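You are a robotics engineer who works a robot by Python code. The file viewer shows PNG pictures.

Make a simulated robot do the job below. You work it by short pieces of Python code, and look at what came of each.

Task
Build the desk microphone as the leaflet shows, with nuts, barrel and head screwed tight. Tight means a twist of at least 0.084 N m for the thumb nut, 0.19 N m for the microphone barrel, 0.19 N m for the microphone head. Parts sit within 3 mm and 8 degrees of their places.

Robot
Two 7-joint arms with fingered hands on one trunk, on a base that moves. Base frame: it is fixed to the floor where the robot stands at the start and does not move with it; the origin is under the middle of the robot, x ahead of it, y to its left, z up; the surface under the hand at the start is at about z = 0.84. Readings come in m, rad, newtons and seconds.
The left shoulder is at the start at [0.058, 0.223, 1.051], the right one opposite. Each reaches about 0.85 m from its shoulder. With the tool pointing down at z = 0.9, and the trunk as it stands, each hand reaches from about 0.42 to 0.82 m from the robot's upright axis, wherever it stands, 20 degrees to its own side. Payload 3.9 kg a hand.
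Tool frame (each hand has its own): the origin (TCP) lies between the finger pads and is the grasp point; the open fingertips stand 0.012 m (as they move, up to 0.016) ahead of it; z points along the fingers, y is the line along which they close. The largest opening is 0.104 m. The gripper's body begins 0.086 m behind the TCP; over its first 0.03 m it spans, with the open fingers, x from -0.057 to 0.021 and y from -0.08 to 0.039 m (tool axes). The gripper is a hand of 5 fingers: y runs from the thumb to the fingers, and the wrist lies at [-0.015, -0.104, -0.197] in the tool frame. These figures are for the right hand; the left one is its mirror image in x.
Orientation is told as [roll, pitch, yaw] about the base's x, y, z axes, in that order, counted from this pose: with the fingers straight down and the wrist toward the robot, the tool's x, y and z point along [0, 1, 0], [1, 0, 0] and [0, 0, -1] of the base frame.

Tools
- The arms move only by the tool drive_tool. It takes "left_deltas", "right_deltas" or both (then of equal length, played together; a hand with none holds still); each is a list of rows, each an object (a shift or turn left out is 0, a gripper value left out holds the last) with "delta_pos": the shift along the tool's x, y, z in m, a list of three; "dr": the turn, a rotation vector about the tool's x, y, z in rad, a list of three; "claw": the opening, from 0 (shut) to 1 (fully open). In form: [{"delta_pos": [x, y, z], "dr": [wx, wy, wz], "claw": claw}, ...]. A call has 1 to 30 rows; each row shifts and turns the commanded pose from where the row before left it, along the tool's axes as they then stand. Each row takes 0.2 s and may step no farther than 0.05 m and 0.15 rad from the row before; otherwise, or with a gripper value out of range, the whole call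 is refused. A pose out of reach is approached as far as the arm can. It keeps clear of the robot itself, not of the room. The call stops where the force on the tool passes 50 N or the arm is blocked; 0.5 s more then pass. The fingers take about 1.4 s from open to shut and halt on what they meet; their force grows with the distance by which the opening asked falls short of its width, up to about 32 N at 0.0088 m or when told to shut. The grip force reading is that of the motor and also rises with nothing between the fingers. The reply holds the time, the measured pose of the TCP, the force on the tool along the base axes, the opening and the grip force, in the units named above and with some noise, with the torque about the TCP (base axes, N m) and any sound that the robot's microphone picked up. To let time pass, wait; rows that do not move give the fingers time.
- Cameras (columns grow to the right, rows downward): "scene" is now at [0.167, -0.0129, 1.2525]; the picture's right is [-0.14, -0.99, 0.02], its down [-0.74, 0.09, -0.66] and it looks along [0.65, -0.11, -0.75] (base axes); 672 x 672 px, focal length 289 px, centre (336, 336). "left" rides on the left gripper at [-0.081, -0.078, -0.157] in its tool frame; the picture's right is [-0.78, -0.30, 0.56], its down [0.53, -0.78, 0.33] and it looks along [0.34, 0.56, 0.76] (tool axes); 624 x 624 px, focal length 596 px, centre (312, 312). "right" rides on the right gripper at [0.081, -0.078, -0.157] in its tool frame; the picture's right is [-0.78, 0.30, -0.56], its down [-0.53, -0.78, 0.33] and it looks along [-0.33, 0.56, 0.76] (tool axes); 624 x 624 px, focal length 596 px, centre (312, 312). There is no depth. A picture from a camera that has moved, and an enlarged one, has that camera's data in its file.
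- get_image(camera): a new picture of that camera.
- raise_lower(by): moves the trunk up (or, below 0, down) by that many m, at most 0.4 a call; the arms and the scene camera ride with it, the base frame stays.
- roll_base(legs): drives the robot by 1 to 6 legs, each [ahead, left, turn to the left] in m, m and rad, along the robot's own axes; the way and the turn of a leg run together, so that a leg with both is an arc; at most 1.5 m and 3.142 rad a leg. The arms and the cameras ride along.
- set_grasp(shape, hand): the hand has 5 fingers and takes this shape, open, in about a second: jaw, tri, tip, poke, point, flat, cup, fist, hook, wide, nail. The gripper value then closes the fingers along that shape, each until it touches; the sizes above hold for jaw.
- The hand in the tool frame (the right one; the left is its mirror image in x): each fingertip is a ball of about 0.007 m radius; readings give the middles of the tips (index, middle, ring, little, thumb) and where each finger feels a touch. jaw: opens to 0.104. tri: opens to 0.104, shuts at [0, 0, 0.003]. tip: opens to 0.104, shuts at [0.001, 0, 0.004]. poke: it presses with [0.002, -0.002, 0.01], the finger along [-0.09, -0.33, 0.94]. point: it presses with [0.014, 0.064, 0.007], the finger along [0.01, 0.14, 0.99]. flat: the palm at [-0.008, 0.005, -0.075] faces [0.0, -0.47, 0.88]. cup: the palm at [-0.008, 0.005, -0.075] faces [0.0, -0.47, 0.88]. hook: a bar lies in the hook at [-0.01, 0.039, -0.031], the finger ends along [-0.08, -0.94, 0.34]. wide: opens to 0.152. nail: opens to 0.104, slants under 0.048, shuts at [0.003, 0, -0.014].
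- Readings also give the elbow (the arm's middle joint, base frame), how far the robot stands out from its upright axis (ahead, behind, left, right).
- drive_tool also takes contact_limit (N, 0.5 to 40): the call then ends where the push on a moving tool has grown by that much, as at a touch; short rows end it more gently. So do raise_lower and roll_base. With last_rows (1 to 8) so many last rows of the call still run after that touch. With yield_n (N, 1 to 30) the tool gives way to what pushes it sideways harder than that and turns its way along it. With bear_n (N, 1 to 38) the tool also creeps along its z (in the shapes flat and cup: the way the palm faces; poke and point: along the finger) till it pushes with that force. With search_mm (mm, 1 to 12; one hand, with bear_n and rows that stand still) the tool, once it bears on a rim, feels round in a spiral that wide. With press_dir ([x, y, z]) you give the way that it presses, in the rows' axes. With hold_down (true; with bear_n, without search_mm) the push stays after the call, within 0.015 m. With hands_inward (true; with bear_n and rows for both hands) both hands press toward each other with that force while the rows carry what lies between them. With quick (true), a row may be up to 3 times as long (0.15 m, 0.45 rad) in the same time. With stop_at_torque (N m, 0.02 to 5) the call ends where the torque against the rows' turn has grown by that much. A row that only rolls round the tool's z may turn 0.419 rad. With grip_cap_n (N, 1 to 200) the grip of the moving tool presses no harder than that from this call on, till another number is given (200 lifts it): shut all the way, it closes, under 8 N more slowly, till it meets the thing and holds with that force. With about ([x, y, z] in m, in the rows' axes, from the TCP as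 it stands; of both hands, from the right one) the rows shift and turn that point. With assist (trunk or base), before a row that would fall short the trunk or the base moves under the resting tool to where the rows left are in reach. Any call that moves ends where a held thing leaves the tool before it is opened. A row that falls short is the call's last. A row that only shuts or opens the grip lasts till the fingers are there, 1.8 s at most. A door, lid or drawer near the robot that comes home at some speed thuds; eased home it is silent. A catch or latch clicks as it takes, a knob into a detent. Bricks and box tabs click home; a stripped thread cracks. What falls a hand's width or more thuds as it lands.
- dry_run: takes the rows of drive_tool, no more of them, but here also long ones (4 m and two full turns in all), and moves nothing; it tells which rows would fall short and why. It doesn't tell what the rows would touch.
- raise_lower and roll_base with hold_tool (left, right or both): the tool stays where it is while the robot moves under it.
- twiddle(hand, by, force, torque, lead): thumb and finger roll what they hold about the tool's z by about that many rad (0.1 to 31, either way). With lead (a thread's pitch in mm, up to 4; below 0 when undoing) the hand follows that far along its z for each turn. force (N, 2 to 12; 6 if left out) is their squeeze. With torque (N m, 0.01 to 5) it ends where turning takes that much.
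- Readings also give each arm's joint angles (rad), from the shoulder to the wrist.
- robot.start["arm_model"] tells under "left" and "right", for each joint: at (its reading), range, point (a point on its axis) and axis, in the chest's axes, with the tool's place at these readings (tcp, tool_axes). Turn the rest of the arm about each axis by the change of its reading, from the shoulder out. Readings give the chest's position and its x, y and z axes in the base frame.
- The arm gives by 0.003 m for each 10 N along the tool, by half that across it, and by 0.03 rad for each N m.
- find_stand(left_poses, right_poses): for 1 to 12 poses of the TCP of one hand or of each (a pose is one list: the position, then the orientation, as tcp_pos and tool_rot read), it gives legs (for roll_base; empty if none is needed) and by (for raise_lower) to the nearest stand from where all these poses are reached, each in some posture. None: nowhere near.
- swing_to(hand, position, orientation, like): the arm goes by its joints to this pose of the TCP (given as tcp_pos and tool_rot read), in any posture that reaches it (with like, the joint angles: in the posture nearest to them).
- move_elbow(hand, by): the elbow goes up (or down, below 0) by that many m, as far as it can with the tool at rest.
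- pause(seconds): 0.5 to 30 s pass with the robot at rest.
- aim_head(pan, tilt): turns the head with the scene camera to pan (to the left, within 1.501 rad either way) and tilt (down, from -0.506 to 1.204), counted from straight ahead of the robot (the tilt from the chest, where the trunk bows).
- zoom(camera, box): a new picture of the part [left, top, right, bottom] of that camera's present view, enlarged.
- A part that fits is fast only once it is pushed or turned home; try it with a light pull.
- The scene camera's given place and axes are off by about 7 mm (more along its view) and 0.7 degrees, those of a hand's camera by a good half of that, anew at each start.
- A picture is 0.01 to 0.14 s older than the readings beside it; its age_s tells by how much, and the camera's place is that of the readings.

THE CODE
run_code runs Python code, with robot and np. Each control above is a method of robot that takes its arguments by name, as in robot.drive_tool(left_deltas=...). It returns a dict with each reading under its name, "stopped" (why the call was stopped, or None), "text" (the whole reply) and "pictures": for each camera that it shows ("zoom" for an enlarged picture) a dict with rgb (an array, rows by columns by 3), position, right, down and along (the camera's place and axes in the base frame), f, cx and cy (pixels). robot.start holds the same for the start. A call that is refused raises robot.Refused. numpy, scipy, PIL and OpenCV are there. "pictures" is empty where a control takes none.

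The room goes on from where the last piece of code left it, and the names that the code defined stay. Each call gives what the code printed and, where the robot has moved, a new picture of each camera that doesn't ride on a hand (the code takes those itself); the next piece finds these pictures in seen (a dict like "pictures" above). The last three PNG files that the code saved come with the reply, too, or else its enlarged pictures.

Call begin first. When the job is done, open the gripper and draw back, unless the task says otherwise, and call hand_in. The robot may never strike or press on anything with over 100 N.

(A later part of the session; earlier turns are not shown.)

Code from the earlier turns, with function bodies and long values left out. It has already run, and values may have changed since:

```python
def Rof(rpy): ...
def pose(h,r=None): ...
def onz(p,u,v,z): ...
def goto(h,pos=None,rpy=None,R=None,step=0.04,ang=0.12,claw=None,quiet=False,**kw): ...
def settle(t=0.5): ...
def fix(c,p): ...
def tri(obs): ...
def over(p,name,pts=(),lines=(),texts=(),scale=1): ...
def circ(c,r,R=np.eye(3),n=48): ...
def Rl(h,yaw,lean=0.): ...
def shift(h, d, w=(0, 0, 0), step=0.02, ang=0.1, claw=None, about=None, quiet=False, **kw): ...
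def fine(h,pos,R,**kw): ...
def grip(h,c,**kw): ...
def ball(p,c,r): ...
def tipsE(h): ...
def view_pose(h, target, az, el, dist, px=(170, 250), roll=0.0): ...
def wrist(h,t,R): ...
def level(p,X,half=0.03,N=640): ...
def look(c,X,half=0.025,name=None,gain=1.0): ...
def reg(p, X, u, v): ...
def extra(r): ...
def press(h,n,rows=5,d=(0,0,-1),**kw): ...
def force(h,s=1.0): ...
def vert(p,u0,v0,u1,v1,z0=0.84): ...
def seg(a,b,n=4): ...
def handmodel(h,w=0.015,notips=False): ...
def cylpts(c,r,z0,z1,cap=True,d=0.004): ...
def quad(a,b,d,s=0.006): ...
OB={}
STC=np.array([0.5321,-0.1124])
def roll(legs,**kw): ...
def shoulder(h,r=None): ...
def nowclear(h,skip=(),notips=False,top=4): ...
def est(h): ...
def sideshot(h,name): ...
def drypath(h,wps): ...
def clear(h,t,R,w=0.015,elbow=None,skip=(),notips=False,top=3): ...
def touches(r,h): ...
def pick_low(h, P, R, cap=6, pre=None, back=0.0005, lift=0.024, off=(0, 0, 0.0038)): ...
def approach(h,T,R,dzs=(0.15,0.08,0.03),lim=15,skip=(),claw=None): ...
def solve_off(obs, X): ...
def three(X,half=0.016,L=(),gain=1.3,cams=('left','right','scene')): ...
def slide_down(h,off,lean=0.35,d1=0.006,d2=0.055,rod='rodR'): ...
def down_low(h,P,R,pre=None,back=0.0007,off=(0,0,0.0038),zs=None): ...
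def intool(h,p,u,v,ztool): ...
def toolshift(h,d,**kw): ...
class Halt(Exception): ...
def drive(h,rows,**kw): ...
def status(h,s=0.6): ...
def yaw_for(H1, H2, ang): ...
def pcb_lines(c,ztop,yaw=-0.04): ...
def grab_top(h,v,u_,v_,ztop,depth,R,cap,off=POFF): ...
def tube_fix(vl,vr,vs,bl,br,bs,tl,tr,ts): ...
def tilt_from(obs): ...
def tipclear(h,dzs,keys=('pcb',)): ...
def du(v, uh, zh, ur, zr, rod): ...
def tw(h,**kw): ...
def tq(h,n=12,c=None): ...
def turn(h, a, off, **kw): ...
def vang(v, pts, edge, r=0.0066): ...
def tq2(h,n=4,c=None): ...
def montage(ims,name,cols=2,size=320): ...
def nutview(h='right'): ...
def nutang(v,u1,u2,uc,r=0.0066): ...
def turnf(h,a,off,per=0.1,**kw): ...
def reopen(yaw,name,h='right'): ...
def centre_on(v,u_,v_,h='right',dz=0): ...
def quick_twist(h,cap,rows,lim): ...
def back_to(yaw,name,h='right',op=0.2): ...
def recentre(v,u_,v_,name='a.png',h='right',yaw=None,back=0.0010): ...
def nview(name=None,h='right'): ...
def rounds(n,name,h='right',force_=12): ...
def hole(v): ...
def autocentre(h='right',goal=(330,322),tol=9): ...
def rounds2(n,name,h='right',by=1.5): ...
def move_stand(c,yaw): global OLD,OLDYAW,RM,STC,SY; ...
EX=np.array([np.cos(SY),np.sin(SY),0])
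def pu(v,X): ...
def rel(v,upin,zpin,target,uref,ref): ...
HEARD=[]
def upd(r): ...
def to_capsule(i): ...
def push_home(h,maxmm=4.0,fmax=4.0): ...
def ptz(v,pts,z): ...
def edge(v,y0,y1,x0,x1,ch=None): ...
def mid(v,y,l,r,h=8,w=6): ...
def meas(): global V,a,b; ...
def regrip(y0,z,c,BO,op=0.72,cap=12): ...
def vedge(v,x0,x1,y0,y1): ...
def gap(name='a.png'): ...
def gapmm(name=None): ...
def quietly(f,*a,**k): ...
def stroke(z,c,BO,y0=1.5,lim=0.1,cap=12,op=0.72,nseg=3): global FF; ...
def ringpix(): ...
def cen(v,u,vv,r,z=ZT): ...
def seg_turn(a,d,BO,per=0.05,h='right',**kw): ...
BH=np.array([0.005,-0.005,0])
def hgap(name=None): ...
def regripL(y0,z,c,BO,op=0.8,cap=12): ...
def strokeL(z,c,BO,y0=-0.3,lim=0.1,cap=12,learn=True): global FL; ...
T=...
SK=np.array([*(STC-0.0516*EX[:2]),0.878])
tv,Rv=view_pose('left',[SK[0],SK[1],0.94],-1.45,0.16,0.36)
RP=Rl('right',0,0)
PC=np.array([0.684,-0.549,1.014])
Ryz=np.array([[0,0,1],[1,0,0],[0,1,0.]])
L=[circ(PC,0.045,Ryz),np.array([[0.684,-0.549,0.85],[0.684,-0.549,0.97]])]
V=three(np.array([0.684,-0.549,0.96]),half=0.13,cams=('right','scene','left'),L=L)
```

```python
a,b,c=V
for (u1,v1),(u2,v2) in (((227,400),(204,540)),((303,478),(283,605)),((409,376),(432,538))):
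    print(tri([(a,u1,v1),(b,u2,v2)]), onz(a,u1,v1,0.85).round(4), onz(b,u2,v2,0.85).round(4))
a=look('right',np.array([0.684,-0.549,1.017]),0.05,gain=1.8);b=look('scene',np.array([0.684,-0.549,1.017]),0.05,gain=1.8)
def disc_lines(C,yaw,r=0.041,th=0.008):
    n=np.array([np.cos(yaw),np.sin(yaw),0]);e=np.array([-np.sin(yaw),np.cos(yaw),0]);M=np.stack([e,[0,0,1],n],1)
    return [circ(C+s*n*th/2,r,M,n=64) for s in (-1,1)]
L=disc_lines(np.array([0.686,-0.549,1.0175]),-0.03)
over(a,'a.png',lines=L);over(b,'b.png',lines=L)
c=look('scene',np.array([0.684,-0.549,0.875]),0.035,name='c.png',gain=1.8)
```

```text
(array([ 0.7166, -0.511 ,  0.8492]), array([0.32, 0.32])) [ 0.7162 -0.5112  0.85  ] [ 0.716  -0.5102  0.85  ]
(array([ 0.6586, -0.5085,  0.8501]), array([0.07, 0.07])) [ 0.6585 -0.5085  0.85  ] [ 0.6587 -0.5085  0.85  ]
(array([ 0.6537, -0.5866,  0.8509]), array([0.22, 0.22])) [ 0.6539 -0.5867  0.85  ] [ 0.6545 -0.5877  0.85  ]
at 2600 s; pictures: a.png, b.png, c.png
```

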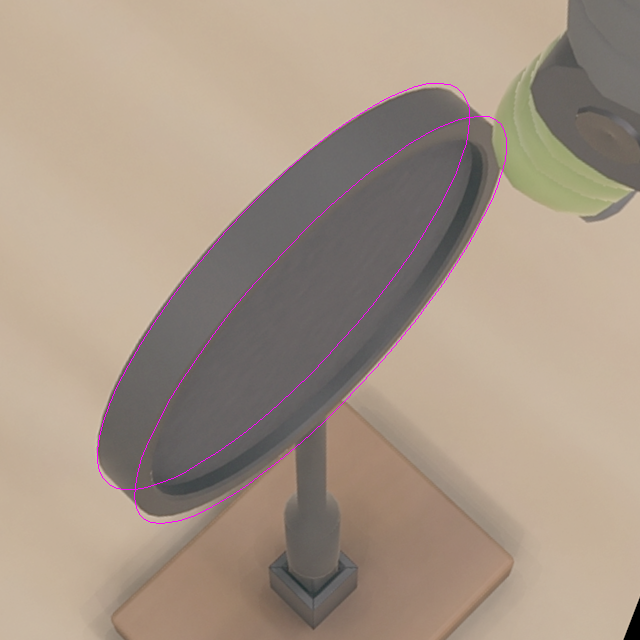

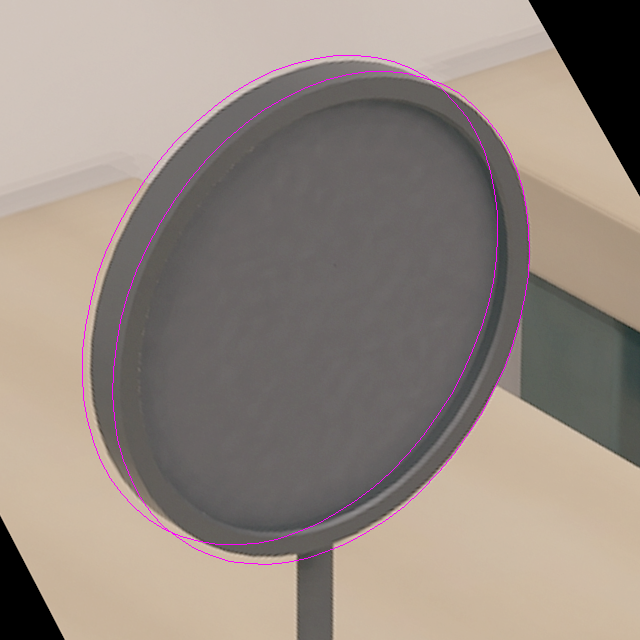

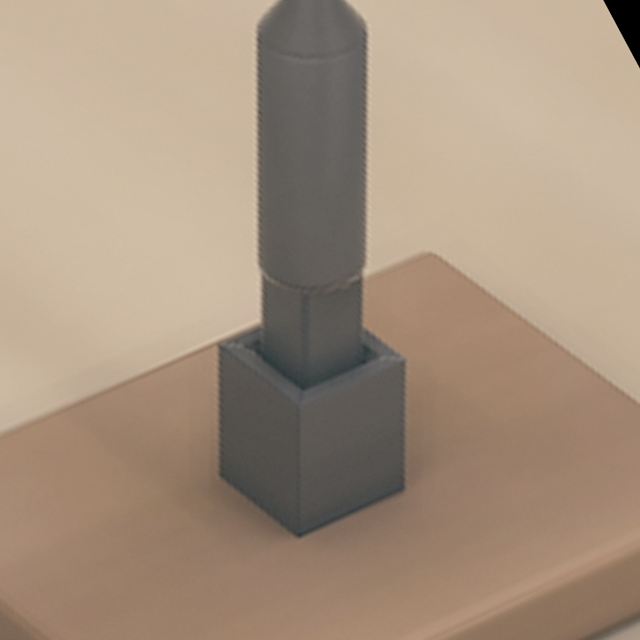

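```python
PY=-0.053;PC=np.array([0.6855,-0.549,1.0172]);RP=Rl('right',PY,0)
goto('right',[PC[0],PC[1],1.085],R=RP,step=0.015,claw=0.3,quiet=True);settle(1.0)
t,R=est('right');r=shift('right',np.array([PC[0],PC[1],1.046])-t,step=0.005,contact_limit=2);status('right')
V=three(np.array([PC[0],PC[1],1.035]),half=0.05,cams=('right','scene'),gain=1.6,L=disc_lines(PC,PY,0.04));print(est('right')[0])
```

```text
right t 2604.4 stop None pos [0.6851, -0.5499, 1.0454] rot [-0.002, 0.003, -0.05] F [0.0, 0.7, 0.5] T [0.02, -0.01, -0.01] w 0.0296 gf 0.0
[]
  tips [0.009, 0.0231, 0.0035] [-0.0084, 0.0219, 0.004] [-0.0003, -0.0225, 0.0029] w 0.0296 gf 0.1 F [0.43, -0.13, 0.17] z 1.0455
[ 0.6853 -0.5497  1.0452]
at 2605 s; pictures: scene, a.png, b.png
```

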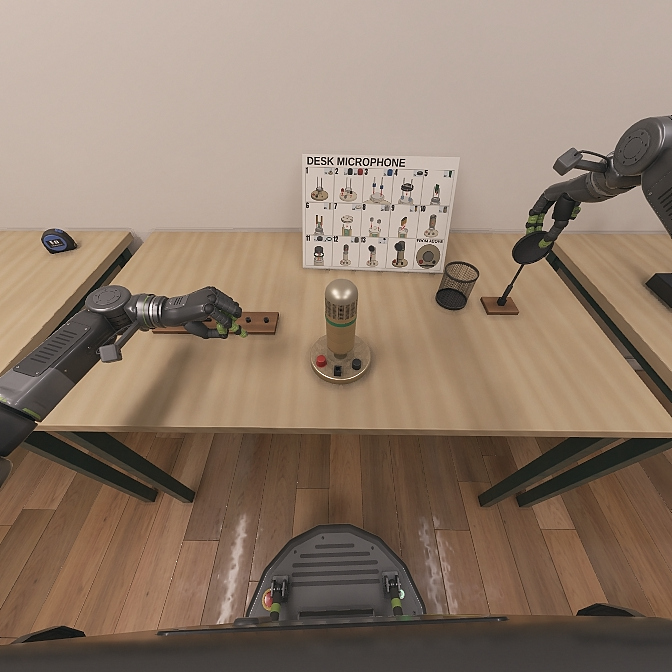

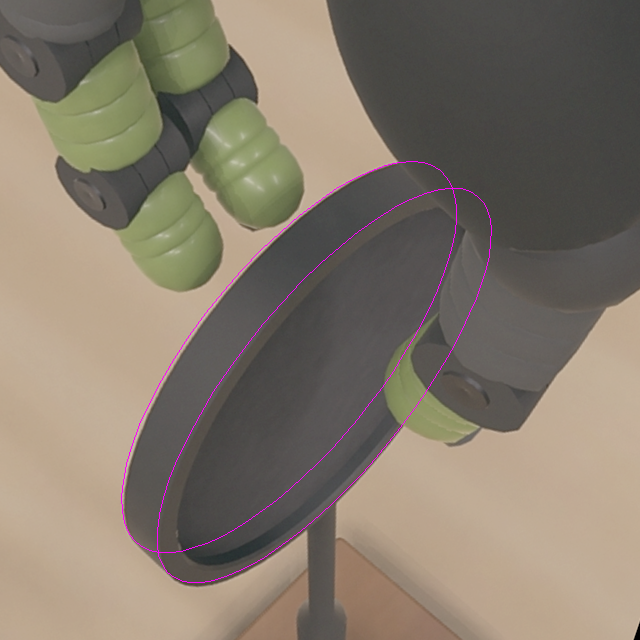

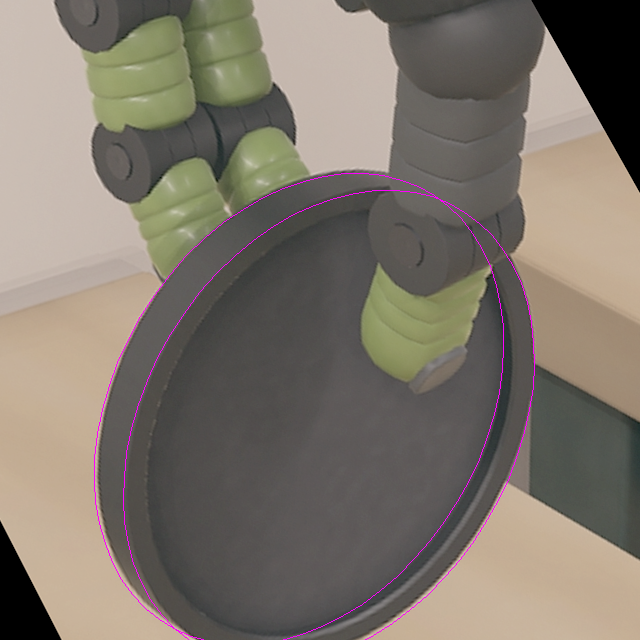

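```python
grip('right',0.14,grip_cap_n=6)
grip('right',0.0,grip_cap_n=6);status('right')
V=three(np.array([PC[0],PC[1],1.035]),half=0.05,cams=('right','scene'),gain=1.6,L=disc_lines(PC,PY,0.04))
r=shift('right',[0,0,0.006],step=0.0015,contact_limit=3);status('right')
c=look('scene',np.array([0.684,-0.549,0.875]),0.05,name='c.png',gain=1.5)
```

```text
right t 2606.6 stop None pos [0.6851, -0.5497, 1.0455] rot [-0.005, 0.002, -0.049] F [1.0, 0.7, -0.4] T [-0.06, 0.04, -0.02] w 0.018 gf 5.7
['right_fingertips: [[0.0091, 0.0136, 0.0029], [-0.0086, 0.0129, 0.0026], [-0.0247, -0.0074, -0.0585], [-0.0361, -0.0081, -0.0642], [0.001, -0.0081, 0.0014]]']
right t 2608.0 stop None pos [0.6852, -0.5498, 1.0455] rot [-0.004, 0.001, -0.049] F [-0.1, 0.3, 0.6] T [0.0, -0.01, 0.01] w 0.0 gf 5.9
['right_fingertips: [[0.0091, 0.0075, 0.004], [-0.0096, 0.0062, 0.0036], [-0.0247, -0.0074, -0.0585], [-0.0361, -0.0081, -0.0642], [0.0002, -0.0069, 0.0034]]', 'right_touch: [[0.0094, 0.0022, 0.0042], [-0.0073, 0.0012, 0.0042], -, -, [-0.0006, -0.0014, 0.0018]]']
['right_touch: [[0.0094, 0.0002, 0.0041], [-0.0087, 0.0008, 0.0043], -, -, [-0.0006, -0.0008, 0.0022]]']
  tips [0.0091, 0.0075, 0.004] [-0.0084, 0.0056, 0.004] [0.0002, -0.0069, 0.0034] w 0.0 gf 6.4 F [0.08, -0.07, 0.41] z 1.0453
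right t 2610.4 stop None pos [0.6854, -0.5488, 1.0519] rot [-0.003, 0.0, -0.048] F [-0.1, -0.5, -0.4] T [-0.02, 0.0, 0.01] w 0.0 gf 6.1
['right_touch: [[0.009, 0.0006, 0.0038], [-0.0088, 0.0001, 0.0034], -, -, [-0.0011, -0.0013, 0.0017]]']
  tips [0.0091, 0.0075, 0.004] [-0.0084, 0.0056, 0.004] [0.0002, -0.0069, 0.0034] w 0.0 gf 5.8 F [-0.06, -0.31, -0.11] z 1.0519
at 2611 s; pictures: scene, a.png, b.png, c.png
```

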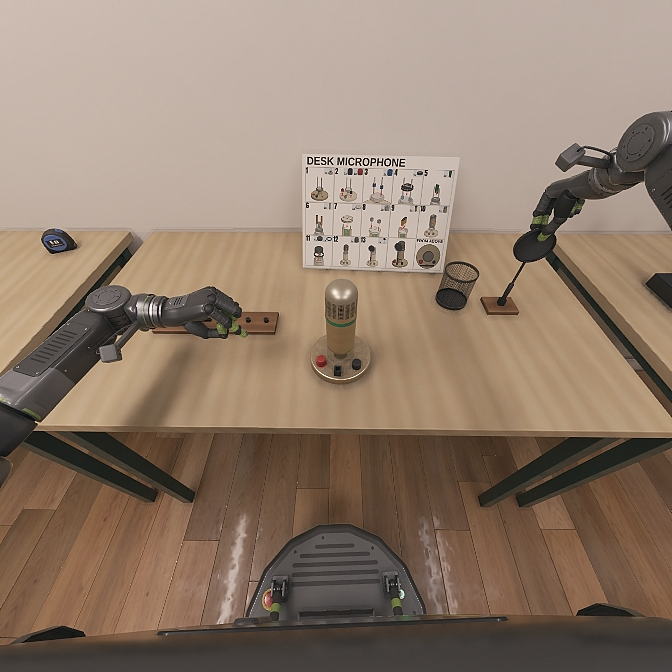

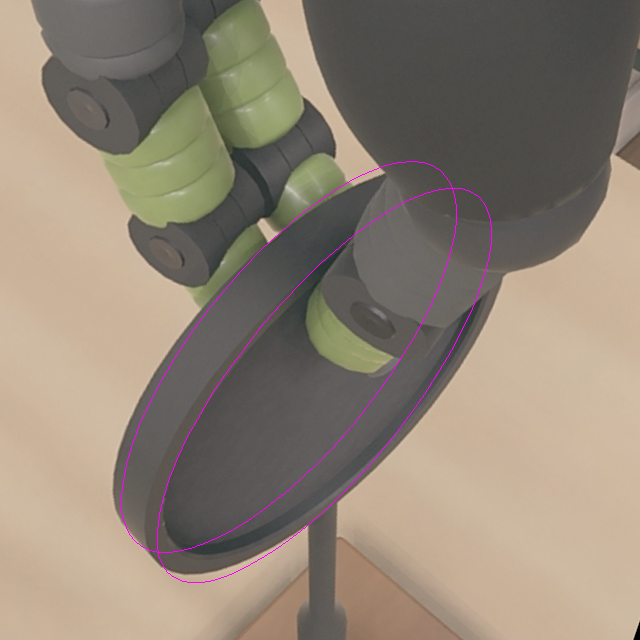

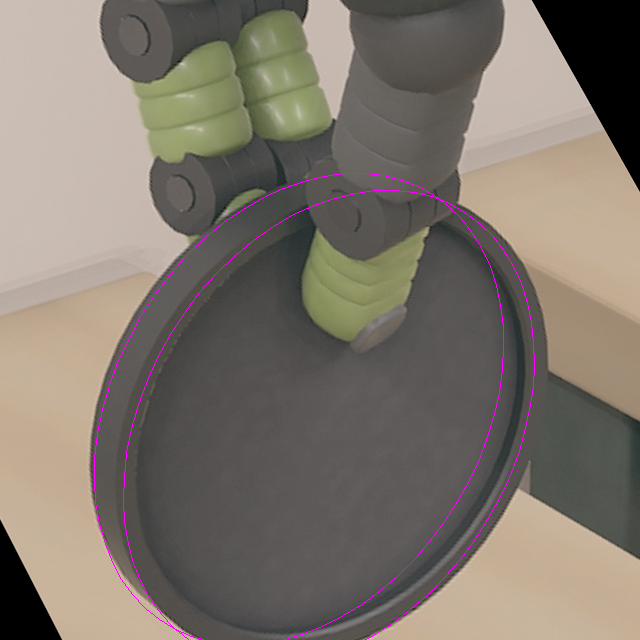

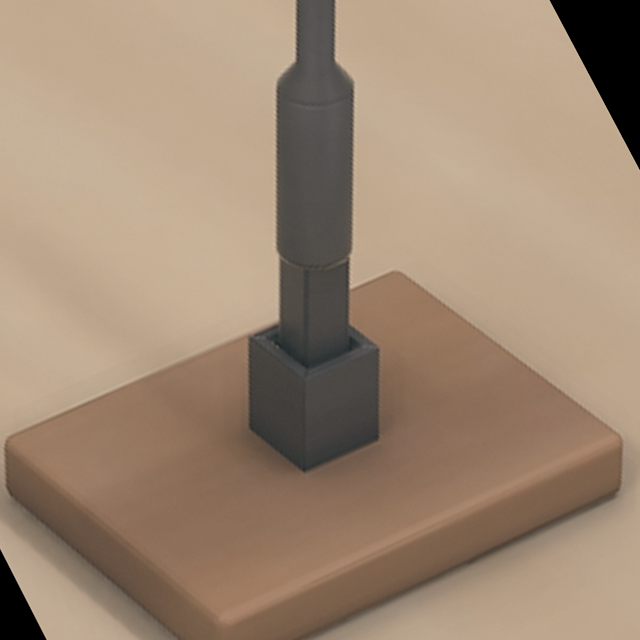

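```python
r=shift('right',[0,0,0.024],step=0.002,contact_limit=3);status('right')
t,R=est('right');PC1=PC+[0,0,t[2]-1.0453]
V=three(np.array([PC[0],PC[1],0.98]),half=0.13,cams=('right','scene'),gain=1.5,L=disc_lines(PC1,PY-0.1,0.04)+[np.array([[PC[0],PC[1],0.87],[PC[0],PC[1],1.0]])])
c=look('scene',np.array([0.684,-0.549,0.89]),0.05,name='c.png',gain=1.5)
```

```text
right t 2613.8 stop None pos [0.6862, -0.5488, 1.0772] rot [-0.004, 0.001, -0.049] F [-0.8, -0.5, 0.1] T [0.03, 0.01, 0.01] w 0.0007 gf 5.7
['right_touch: [[0.0084, 0.0023, 0.0038], [-0.0081, -0.0002, 0.0025], -, -, [-0.0016, -0.001, 0.0029]]']
  tips [0.0077, 0.007, 0.0044] [-0.0083, 0.0053, 0.003] [0.0, -0.0065, 0.0025] w 0.0007 gf 5.6 F [0.3, -0.04, -0.34] z 1.0769
at 2615 s; pictures: scene, a.png, b.png, c.png
```

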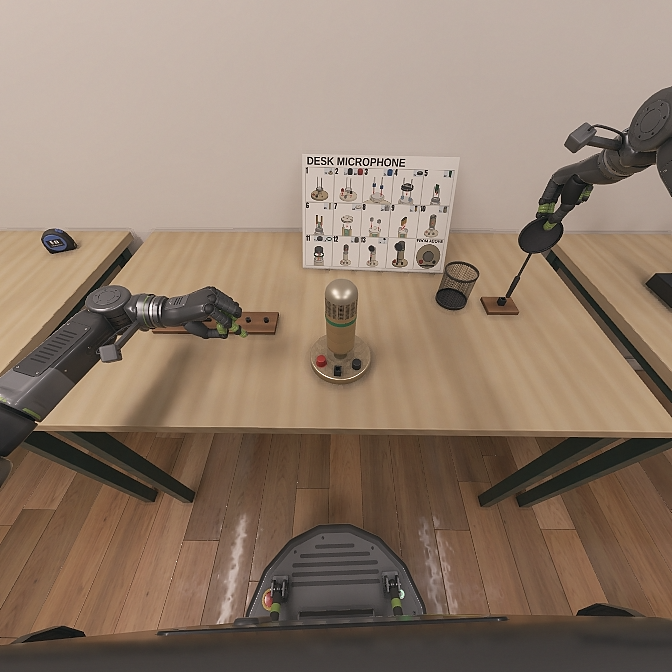

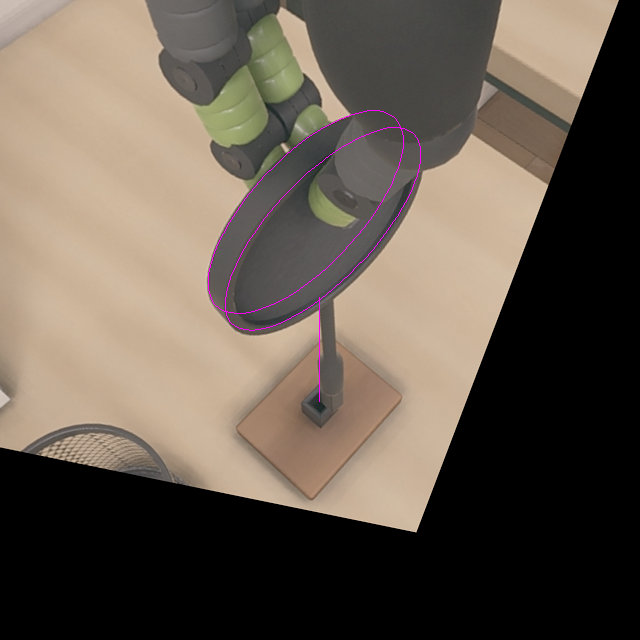

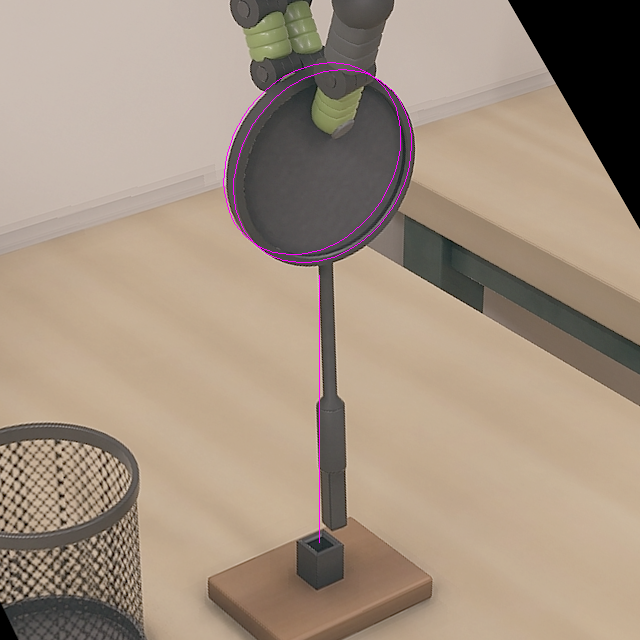

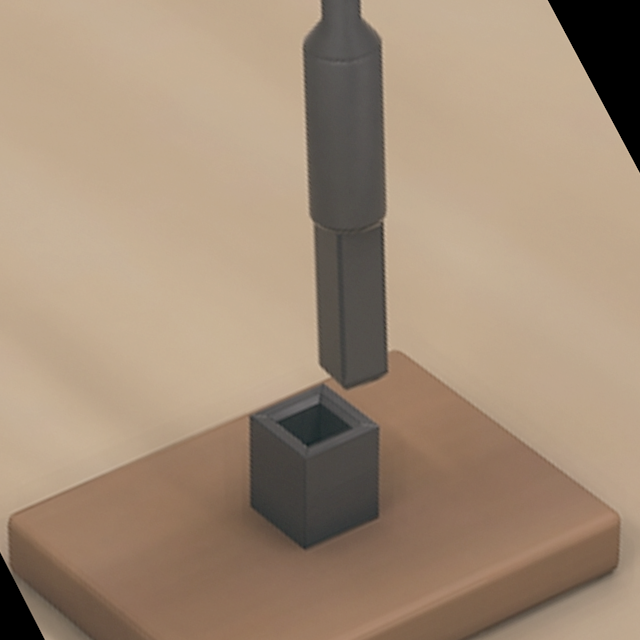

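```python
OB.pop('pop',None)
RS=Rof([0,-0.037,-0.015])
goto('right',[0.64,-0.549,1.10],R=RP,step=0.01,quiet=True)
goto('right',[0.52,-0.42,1.10],R=RS,step=0.015,quiet=True);status('right')
goto('right',[0.46,-0.25,1.10],R=RS,step=0.015,quiet=True)
goto('right',[SK[0]-0.008,SK[1],1.095],R=RS,step=0.012);status('right');nowclear('right')
X=np.array([SK[0],SK[1],0.96])
V=three(X,half=0.12,cams=('left','scene','right'),gain=1.4,L=[np.array([[SK[0],SK[1],0.878],[SK[0],SK[1],1.08]])])
```

```text
['right_touch: [[0.0091, 0.002, 0.0025], [-0.0079, -0.0001, 0.0027], -, -, [-0.0007, -0.0008, 0.0028]]']
  tips [0.0092, 0.0072, 0.0039] [-0.0079, 0.0048, 0.0045] [0.0, -0.0073, 0.003] w 0.0002 gf 5.6 F [0.28, 0.1, -0.18] z 1.0994
right t 2627.4 stop None pos [0.4658, -0.1125, 1.0963] rot [-0.002, -0.038, -0.015] F [-0.4, -0.7, -0.5] T [-0.01, 0.0, -0.06] w 0.0002 gf 6.4
['right_touch: [[0.0088, 0.0026, 0.0024], [-0.0082, -0.0004, 0.0025], -, -, [0.0006, -0.0009, 0.0033]]']
  tips [0.0092, 0.0072, 0.0039] [-0.0079, 0.0048, 0.0045] [0.0011, -0.0077, 0.0016] w 0.0002 gf 6.4 F [-0.26, 0.11, -0.55] z 1.0963
right clear [(41, 'mhead'), (76, 'caps'), (92, 'body'), (99, 'plate')] upper arm (303, 'mhead') elbow [ 0.3608 -0.4286  1.2441]
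at 2628 s; pictures: scene, a.png, b.png, c.png
```

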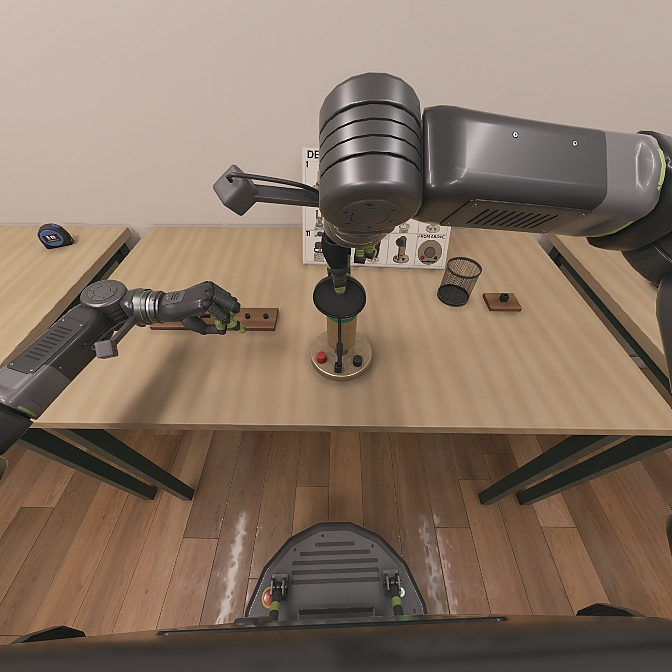

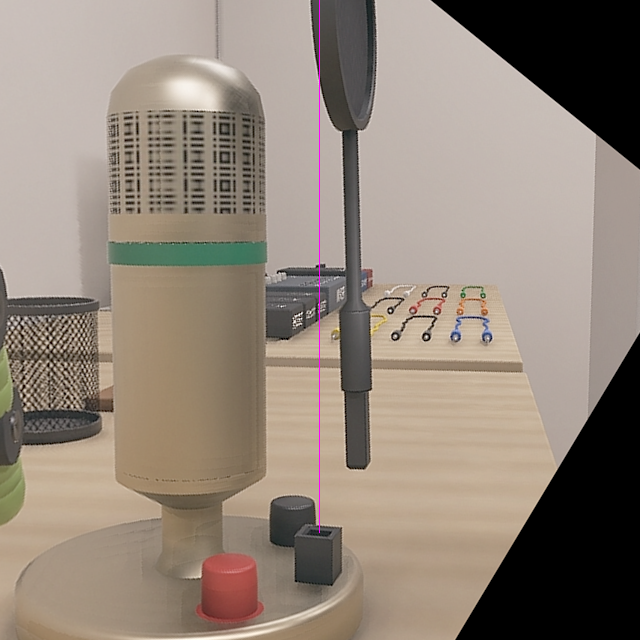

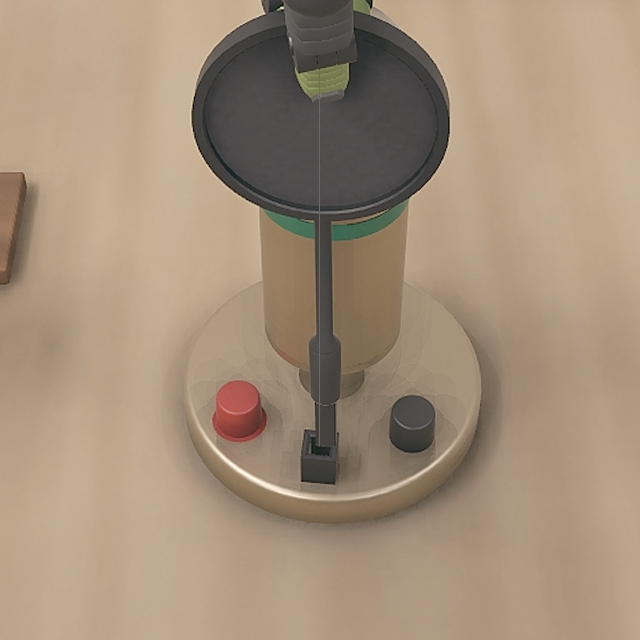

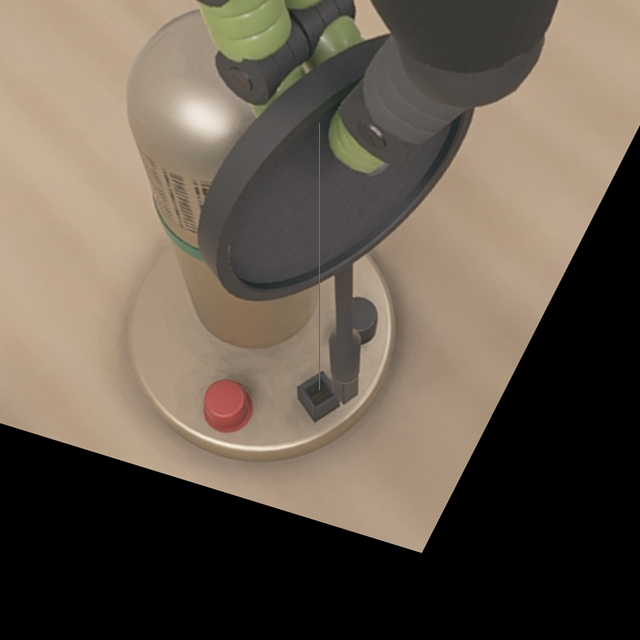

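```python
a,b,c=V
tl=tilt_from([(a,-0.024),(b,-0.007)]);w=np.cross([tl[0],tl[1],1],[0,0,1])
o=solve_off([(a,39*0.97),(b,5.5)],np.array([SK[0],SK[1],0.90]))
t,R=pose('right');peg=np.array([SK[0]+o[0],SK[1]+o[1],0.902])
shift('right',[-o[0],-o[1],-0.012],w=w,about=peg,step=0.003,ang=0.01,contact_limit=2.5);nowclear('right')
settle(1.0)
X=np.array([SK[0],SK[1],0.90])
V=three(X,half=0.045,cams=('left','scene','right'),gain=1.6,L=[np.array([[SK[0],SK[1],0.878],[SK[0],SK[1],0.95]])])
```

```text
tilt [0.0234 0.006 ] [ 0. -0.]
offset mm [-14.33  -1.61] resid [-0.  0.]
right t 2630.1 stop None pos [0.4765, -0.1134, 1.0837] rot [0.003, -0.062, -0.016] F [0.9, 0.3, 0.3] T [-0.01, 0.0, -0.03] w 0.0 gf 6.0
right clear [(25, 'mhead'), (61, 'caps'), (78, 'body'), (85, 'plate')] upper arm (304, 'mhead') elbow [ 0.3583 -0.43    1.2426]
at 2632 s; pictures: scene, a.png, b.png, c.png
```

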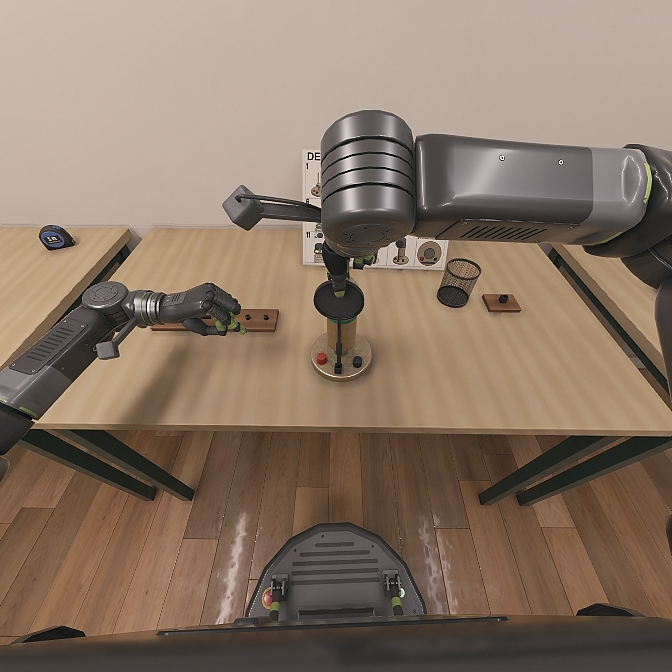

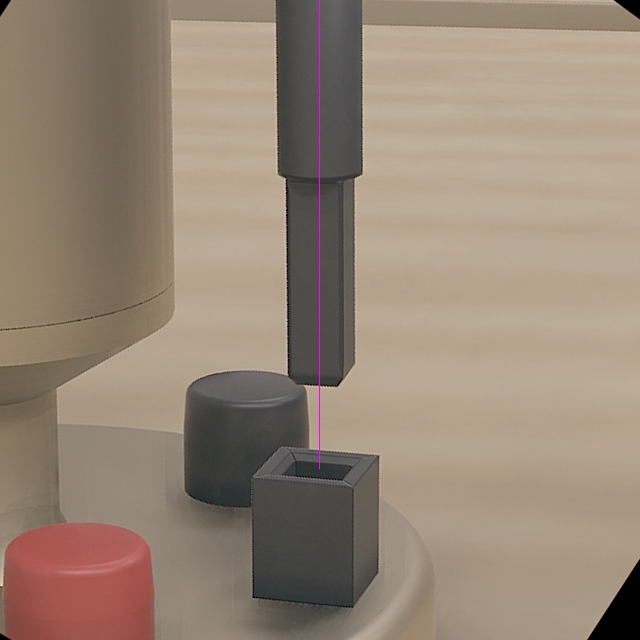

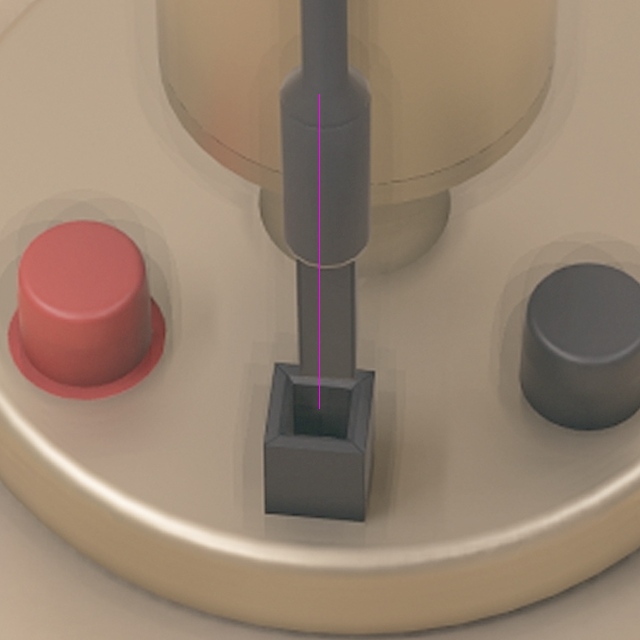

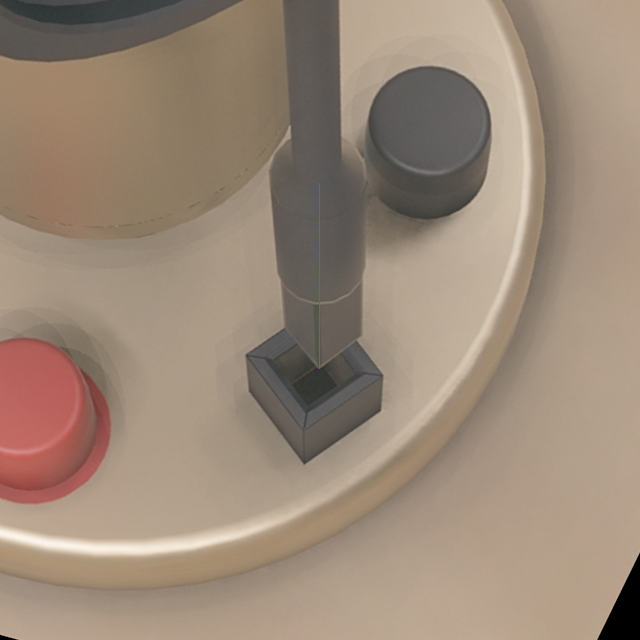

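```python
a,b,c=V
o=solve_off([(a,6),(b,7.5)],X)
peg=np.array([SK[0]+o[0],SK[1]+o[1],0.89])
shift('right',[-o[0],-o[1],-0.008],w=[0,0,-0.05],about=peg,step=0.002,ang=0.015,contact_limit=2.5)
settle(1.0)
X=np.array([SK[0],SK[1],0.885])
V=three(X,half=0.03,cams=('left','scene','right'),gain=1.6)
```

```text
offset mm [-0.72 -1.02] resid [0. 0.]
right t 2633.0 stop None pos [0.4765, -0.1116, 1.075] rot [0.0, -0.058, -0.063] F [0.1, 1.3, -0.1] T [0.0, 0.0, -0.01] w 0.0 gf 5.7
at 2635 s; pictures: scene, a.png, b.png, c.png
```

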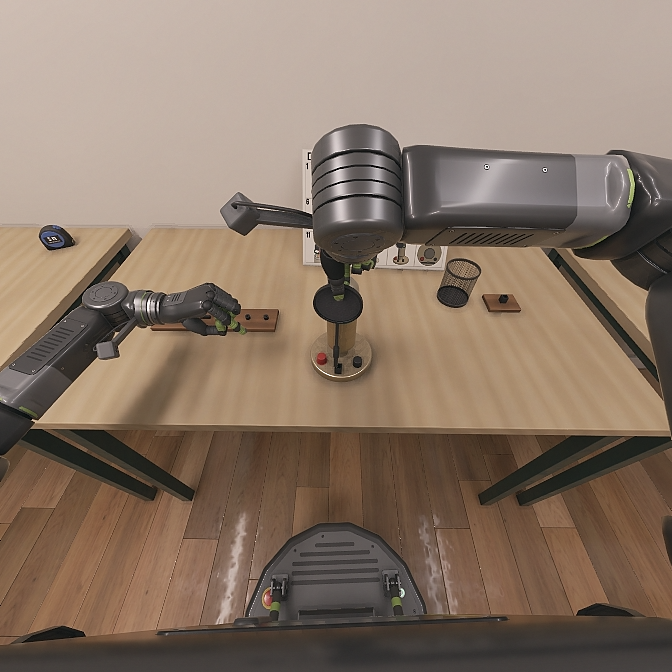

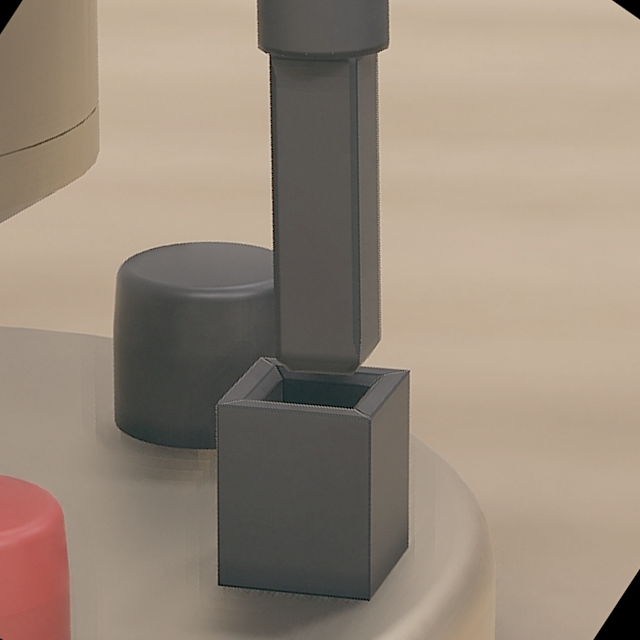

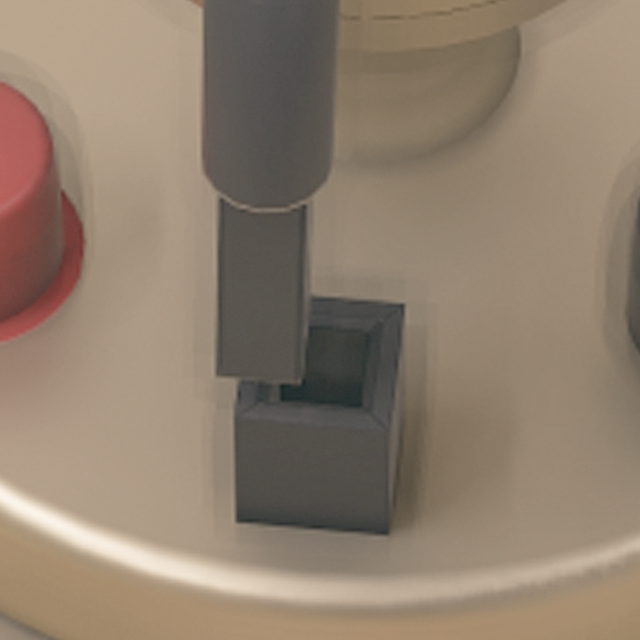

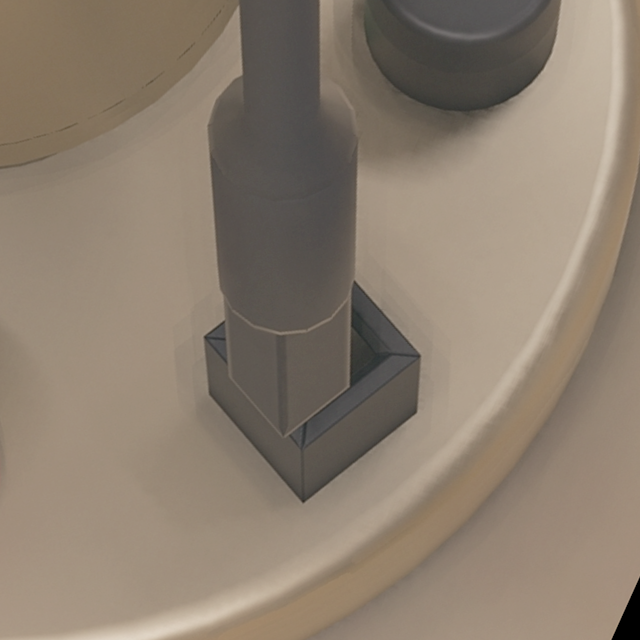

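```python
a,b,c=V
o=solve_off([(a,14),(b,-58)],X)
shift('right',[-o[0]*0.8,-o[1]*0.8,0.001],step=0.001,contact_limit=2.5)
settle(1.0)
V=three(X,half=0.03,cams=('left','scene','right'),gain=1.6);status('right')
```

```text
offset mm [-2.    5.53] resid [-0.  0.]
right t 2636.0 stop None pos [0.4785, -0.116, 1.0776] rot [0.0, -0.058, -0.063] F [-0.1, -0.2, -0.9] T [0.01, -0.01, -0.01] w 0.0 gf 6.4
['right_touch: [[0.009, 0.0021, 0.0026], [-0.008, -0.0004, 0.0045], -, -, [-0.0012, -0.0015, 0.0026]]']
  tips [0.0092, 0.0072, 0.0039] [-0.0088, 0.0052, 0.0043] [0.0002, -0.0073, 0.0031] w 0.0 gf 6.1 F [0.05, 0.08, -0.42] z 1.0776
at 2638 s; pictures: scene, a.png, b.png, c.png
```

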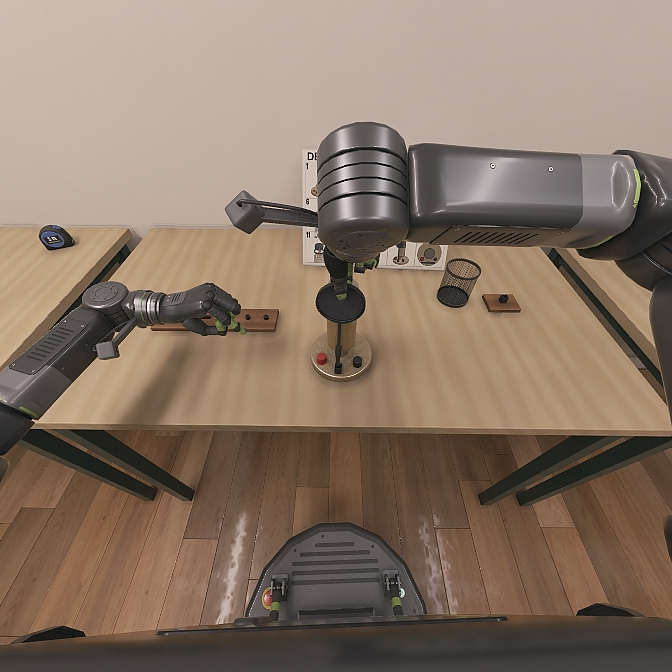

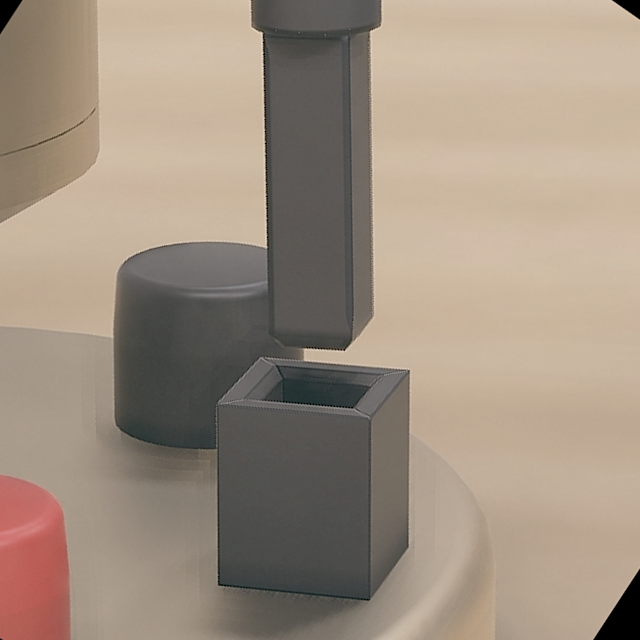

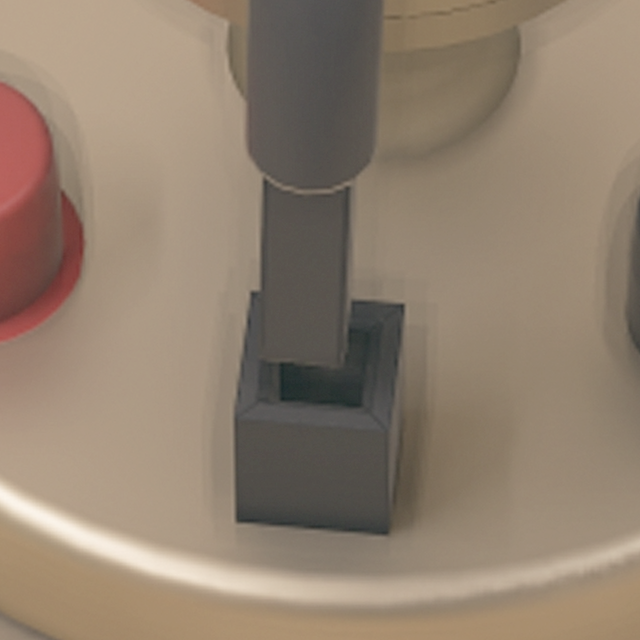

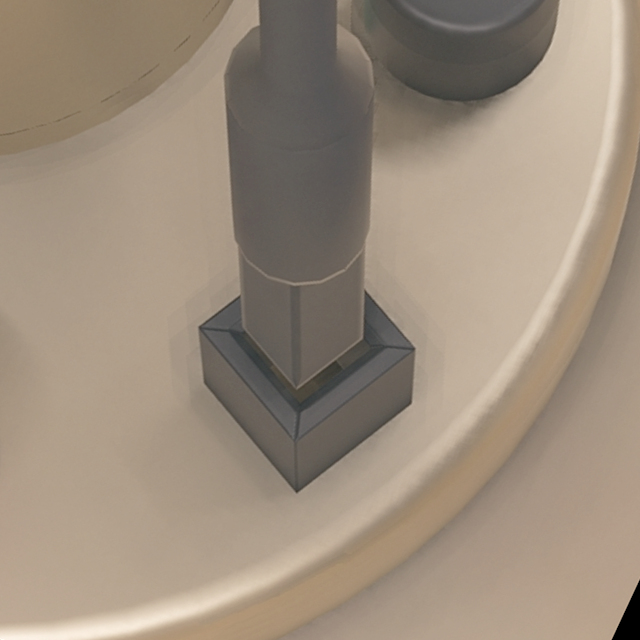

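```python
a,b,c=V
o=solve_off([(a,7.5),(b,-15.5)],X)
shift('right',[-o[0]*0.9,-o[1]*0.9,-0.002],step=0.0008,contact_limit=2.5)
settle(1.0)
V=three(X,half=0.03,cams=('left','scene','right'),gain=1.6)
```

```text
offset mm [-0.89  1.49] resid [ 0. -0.]
right t 2639.3 stop None pos [0.4791, -0.1182, 1.0758] rot [0.0, -0.058, -0.063] F [0.5, -0.2, -0.2] T [0.0, -0.01, -0.01] w 0.0 gf 6.4
at 2641 s; pictures: scene, a.png, b.png, c.png
```

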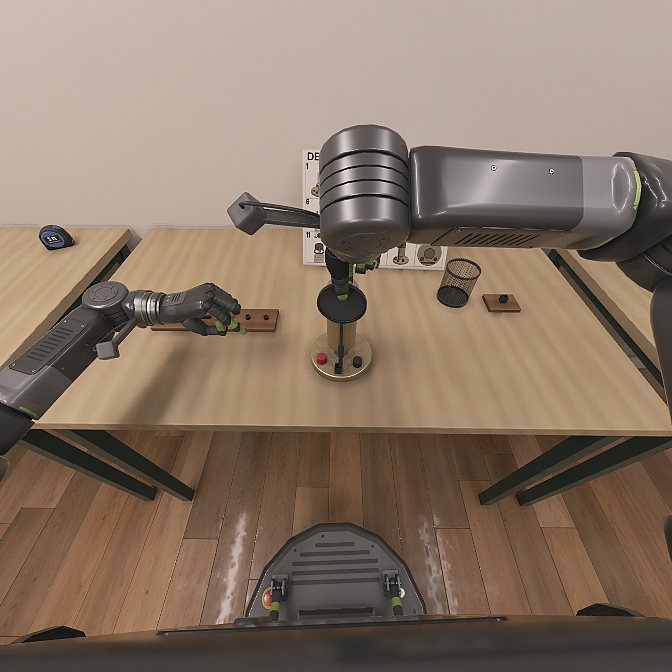

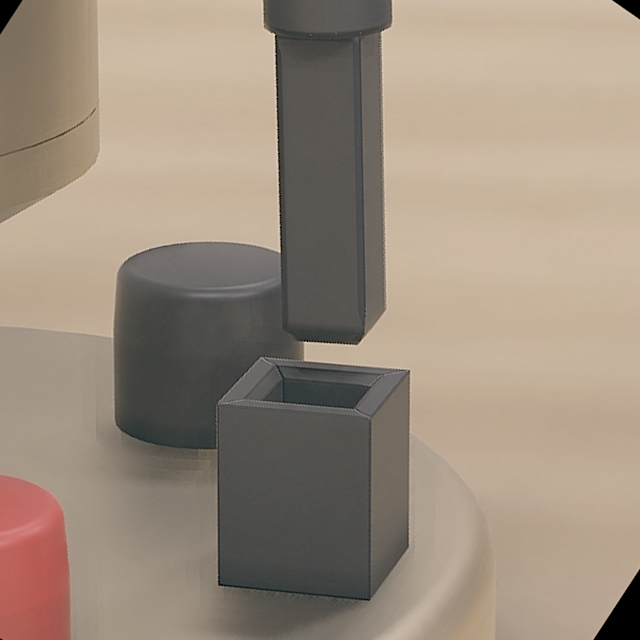

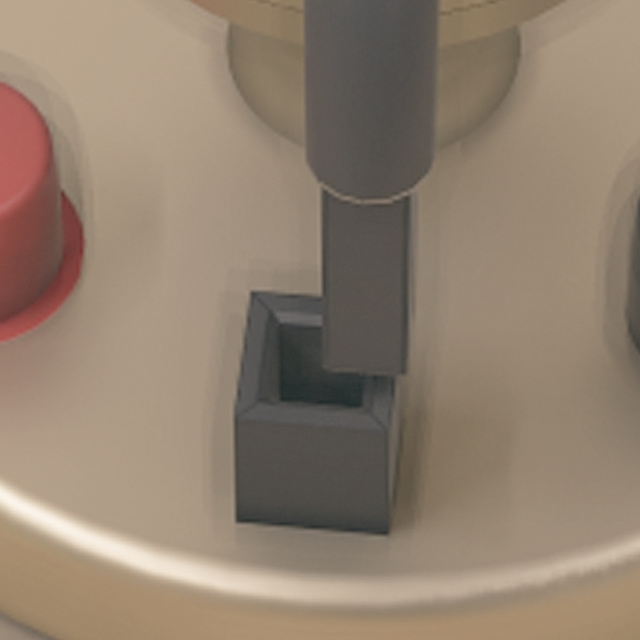

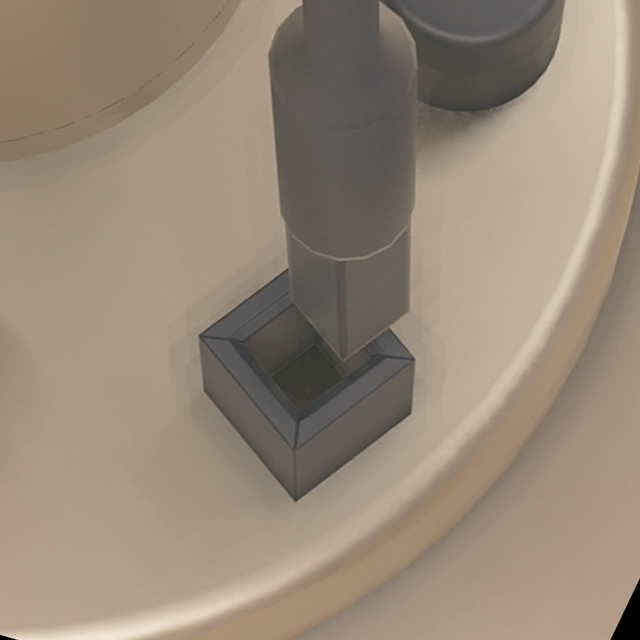

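```python
a,b,c=V
o=solve_off([(a,334-314),(b,366-320.5)],X)
def reapproach(d,dz=0.0):
    shift('right',[d[0],d[1],0.010],step=0.003,quiet=True)
    shift('right',[0,0,-0.010+dz],step=0.0015,contact_limit=2.5)
    settle(0.8)
reapproach(-o,-0.001)
V=three(X,half=0.03,cams=('left','scene','right'),gain=1.6)
```

```text
offset mm [-1.37 -4.21] resid [0. 0.]
right t 2644.0 stop None pos [0.48, -0.114, 1.0744] rot [0.0, -0.058, -0.063] F [0.0, -0.6, -0.2] T [0.04, -0.01, 0.03] w 0.0 gf 5.9
at 2645 s; pictures: scene, a.png, b.png, c.png
```

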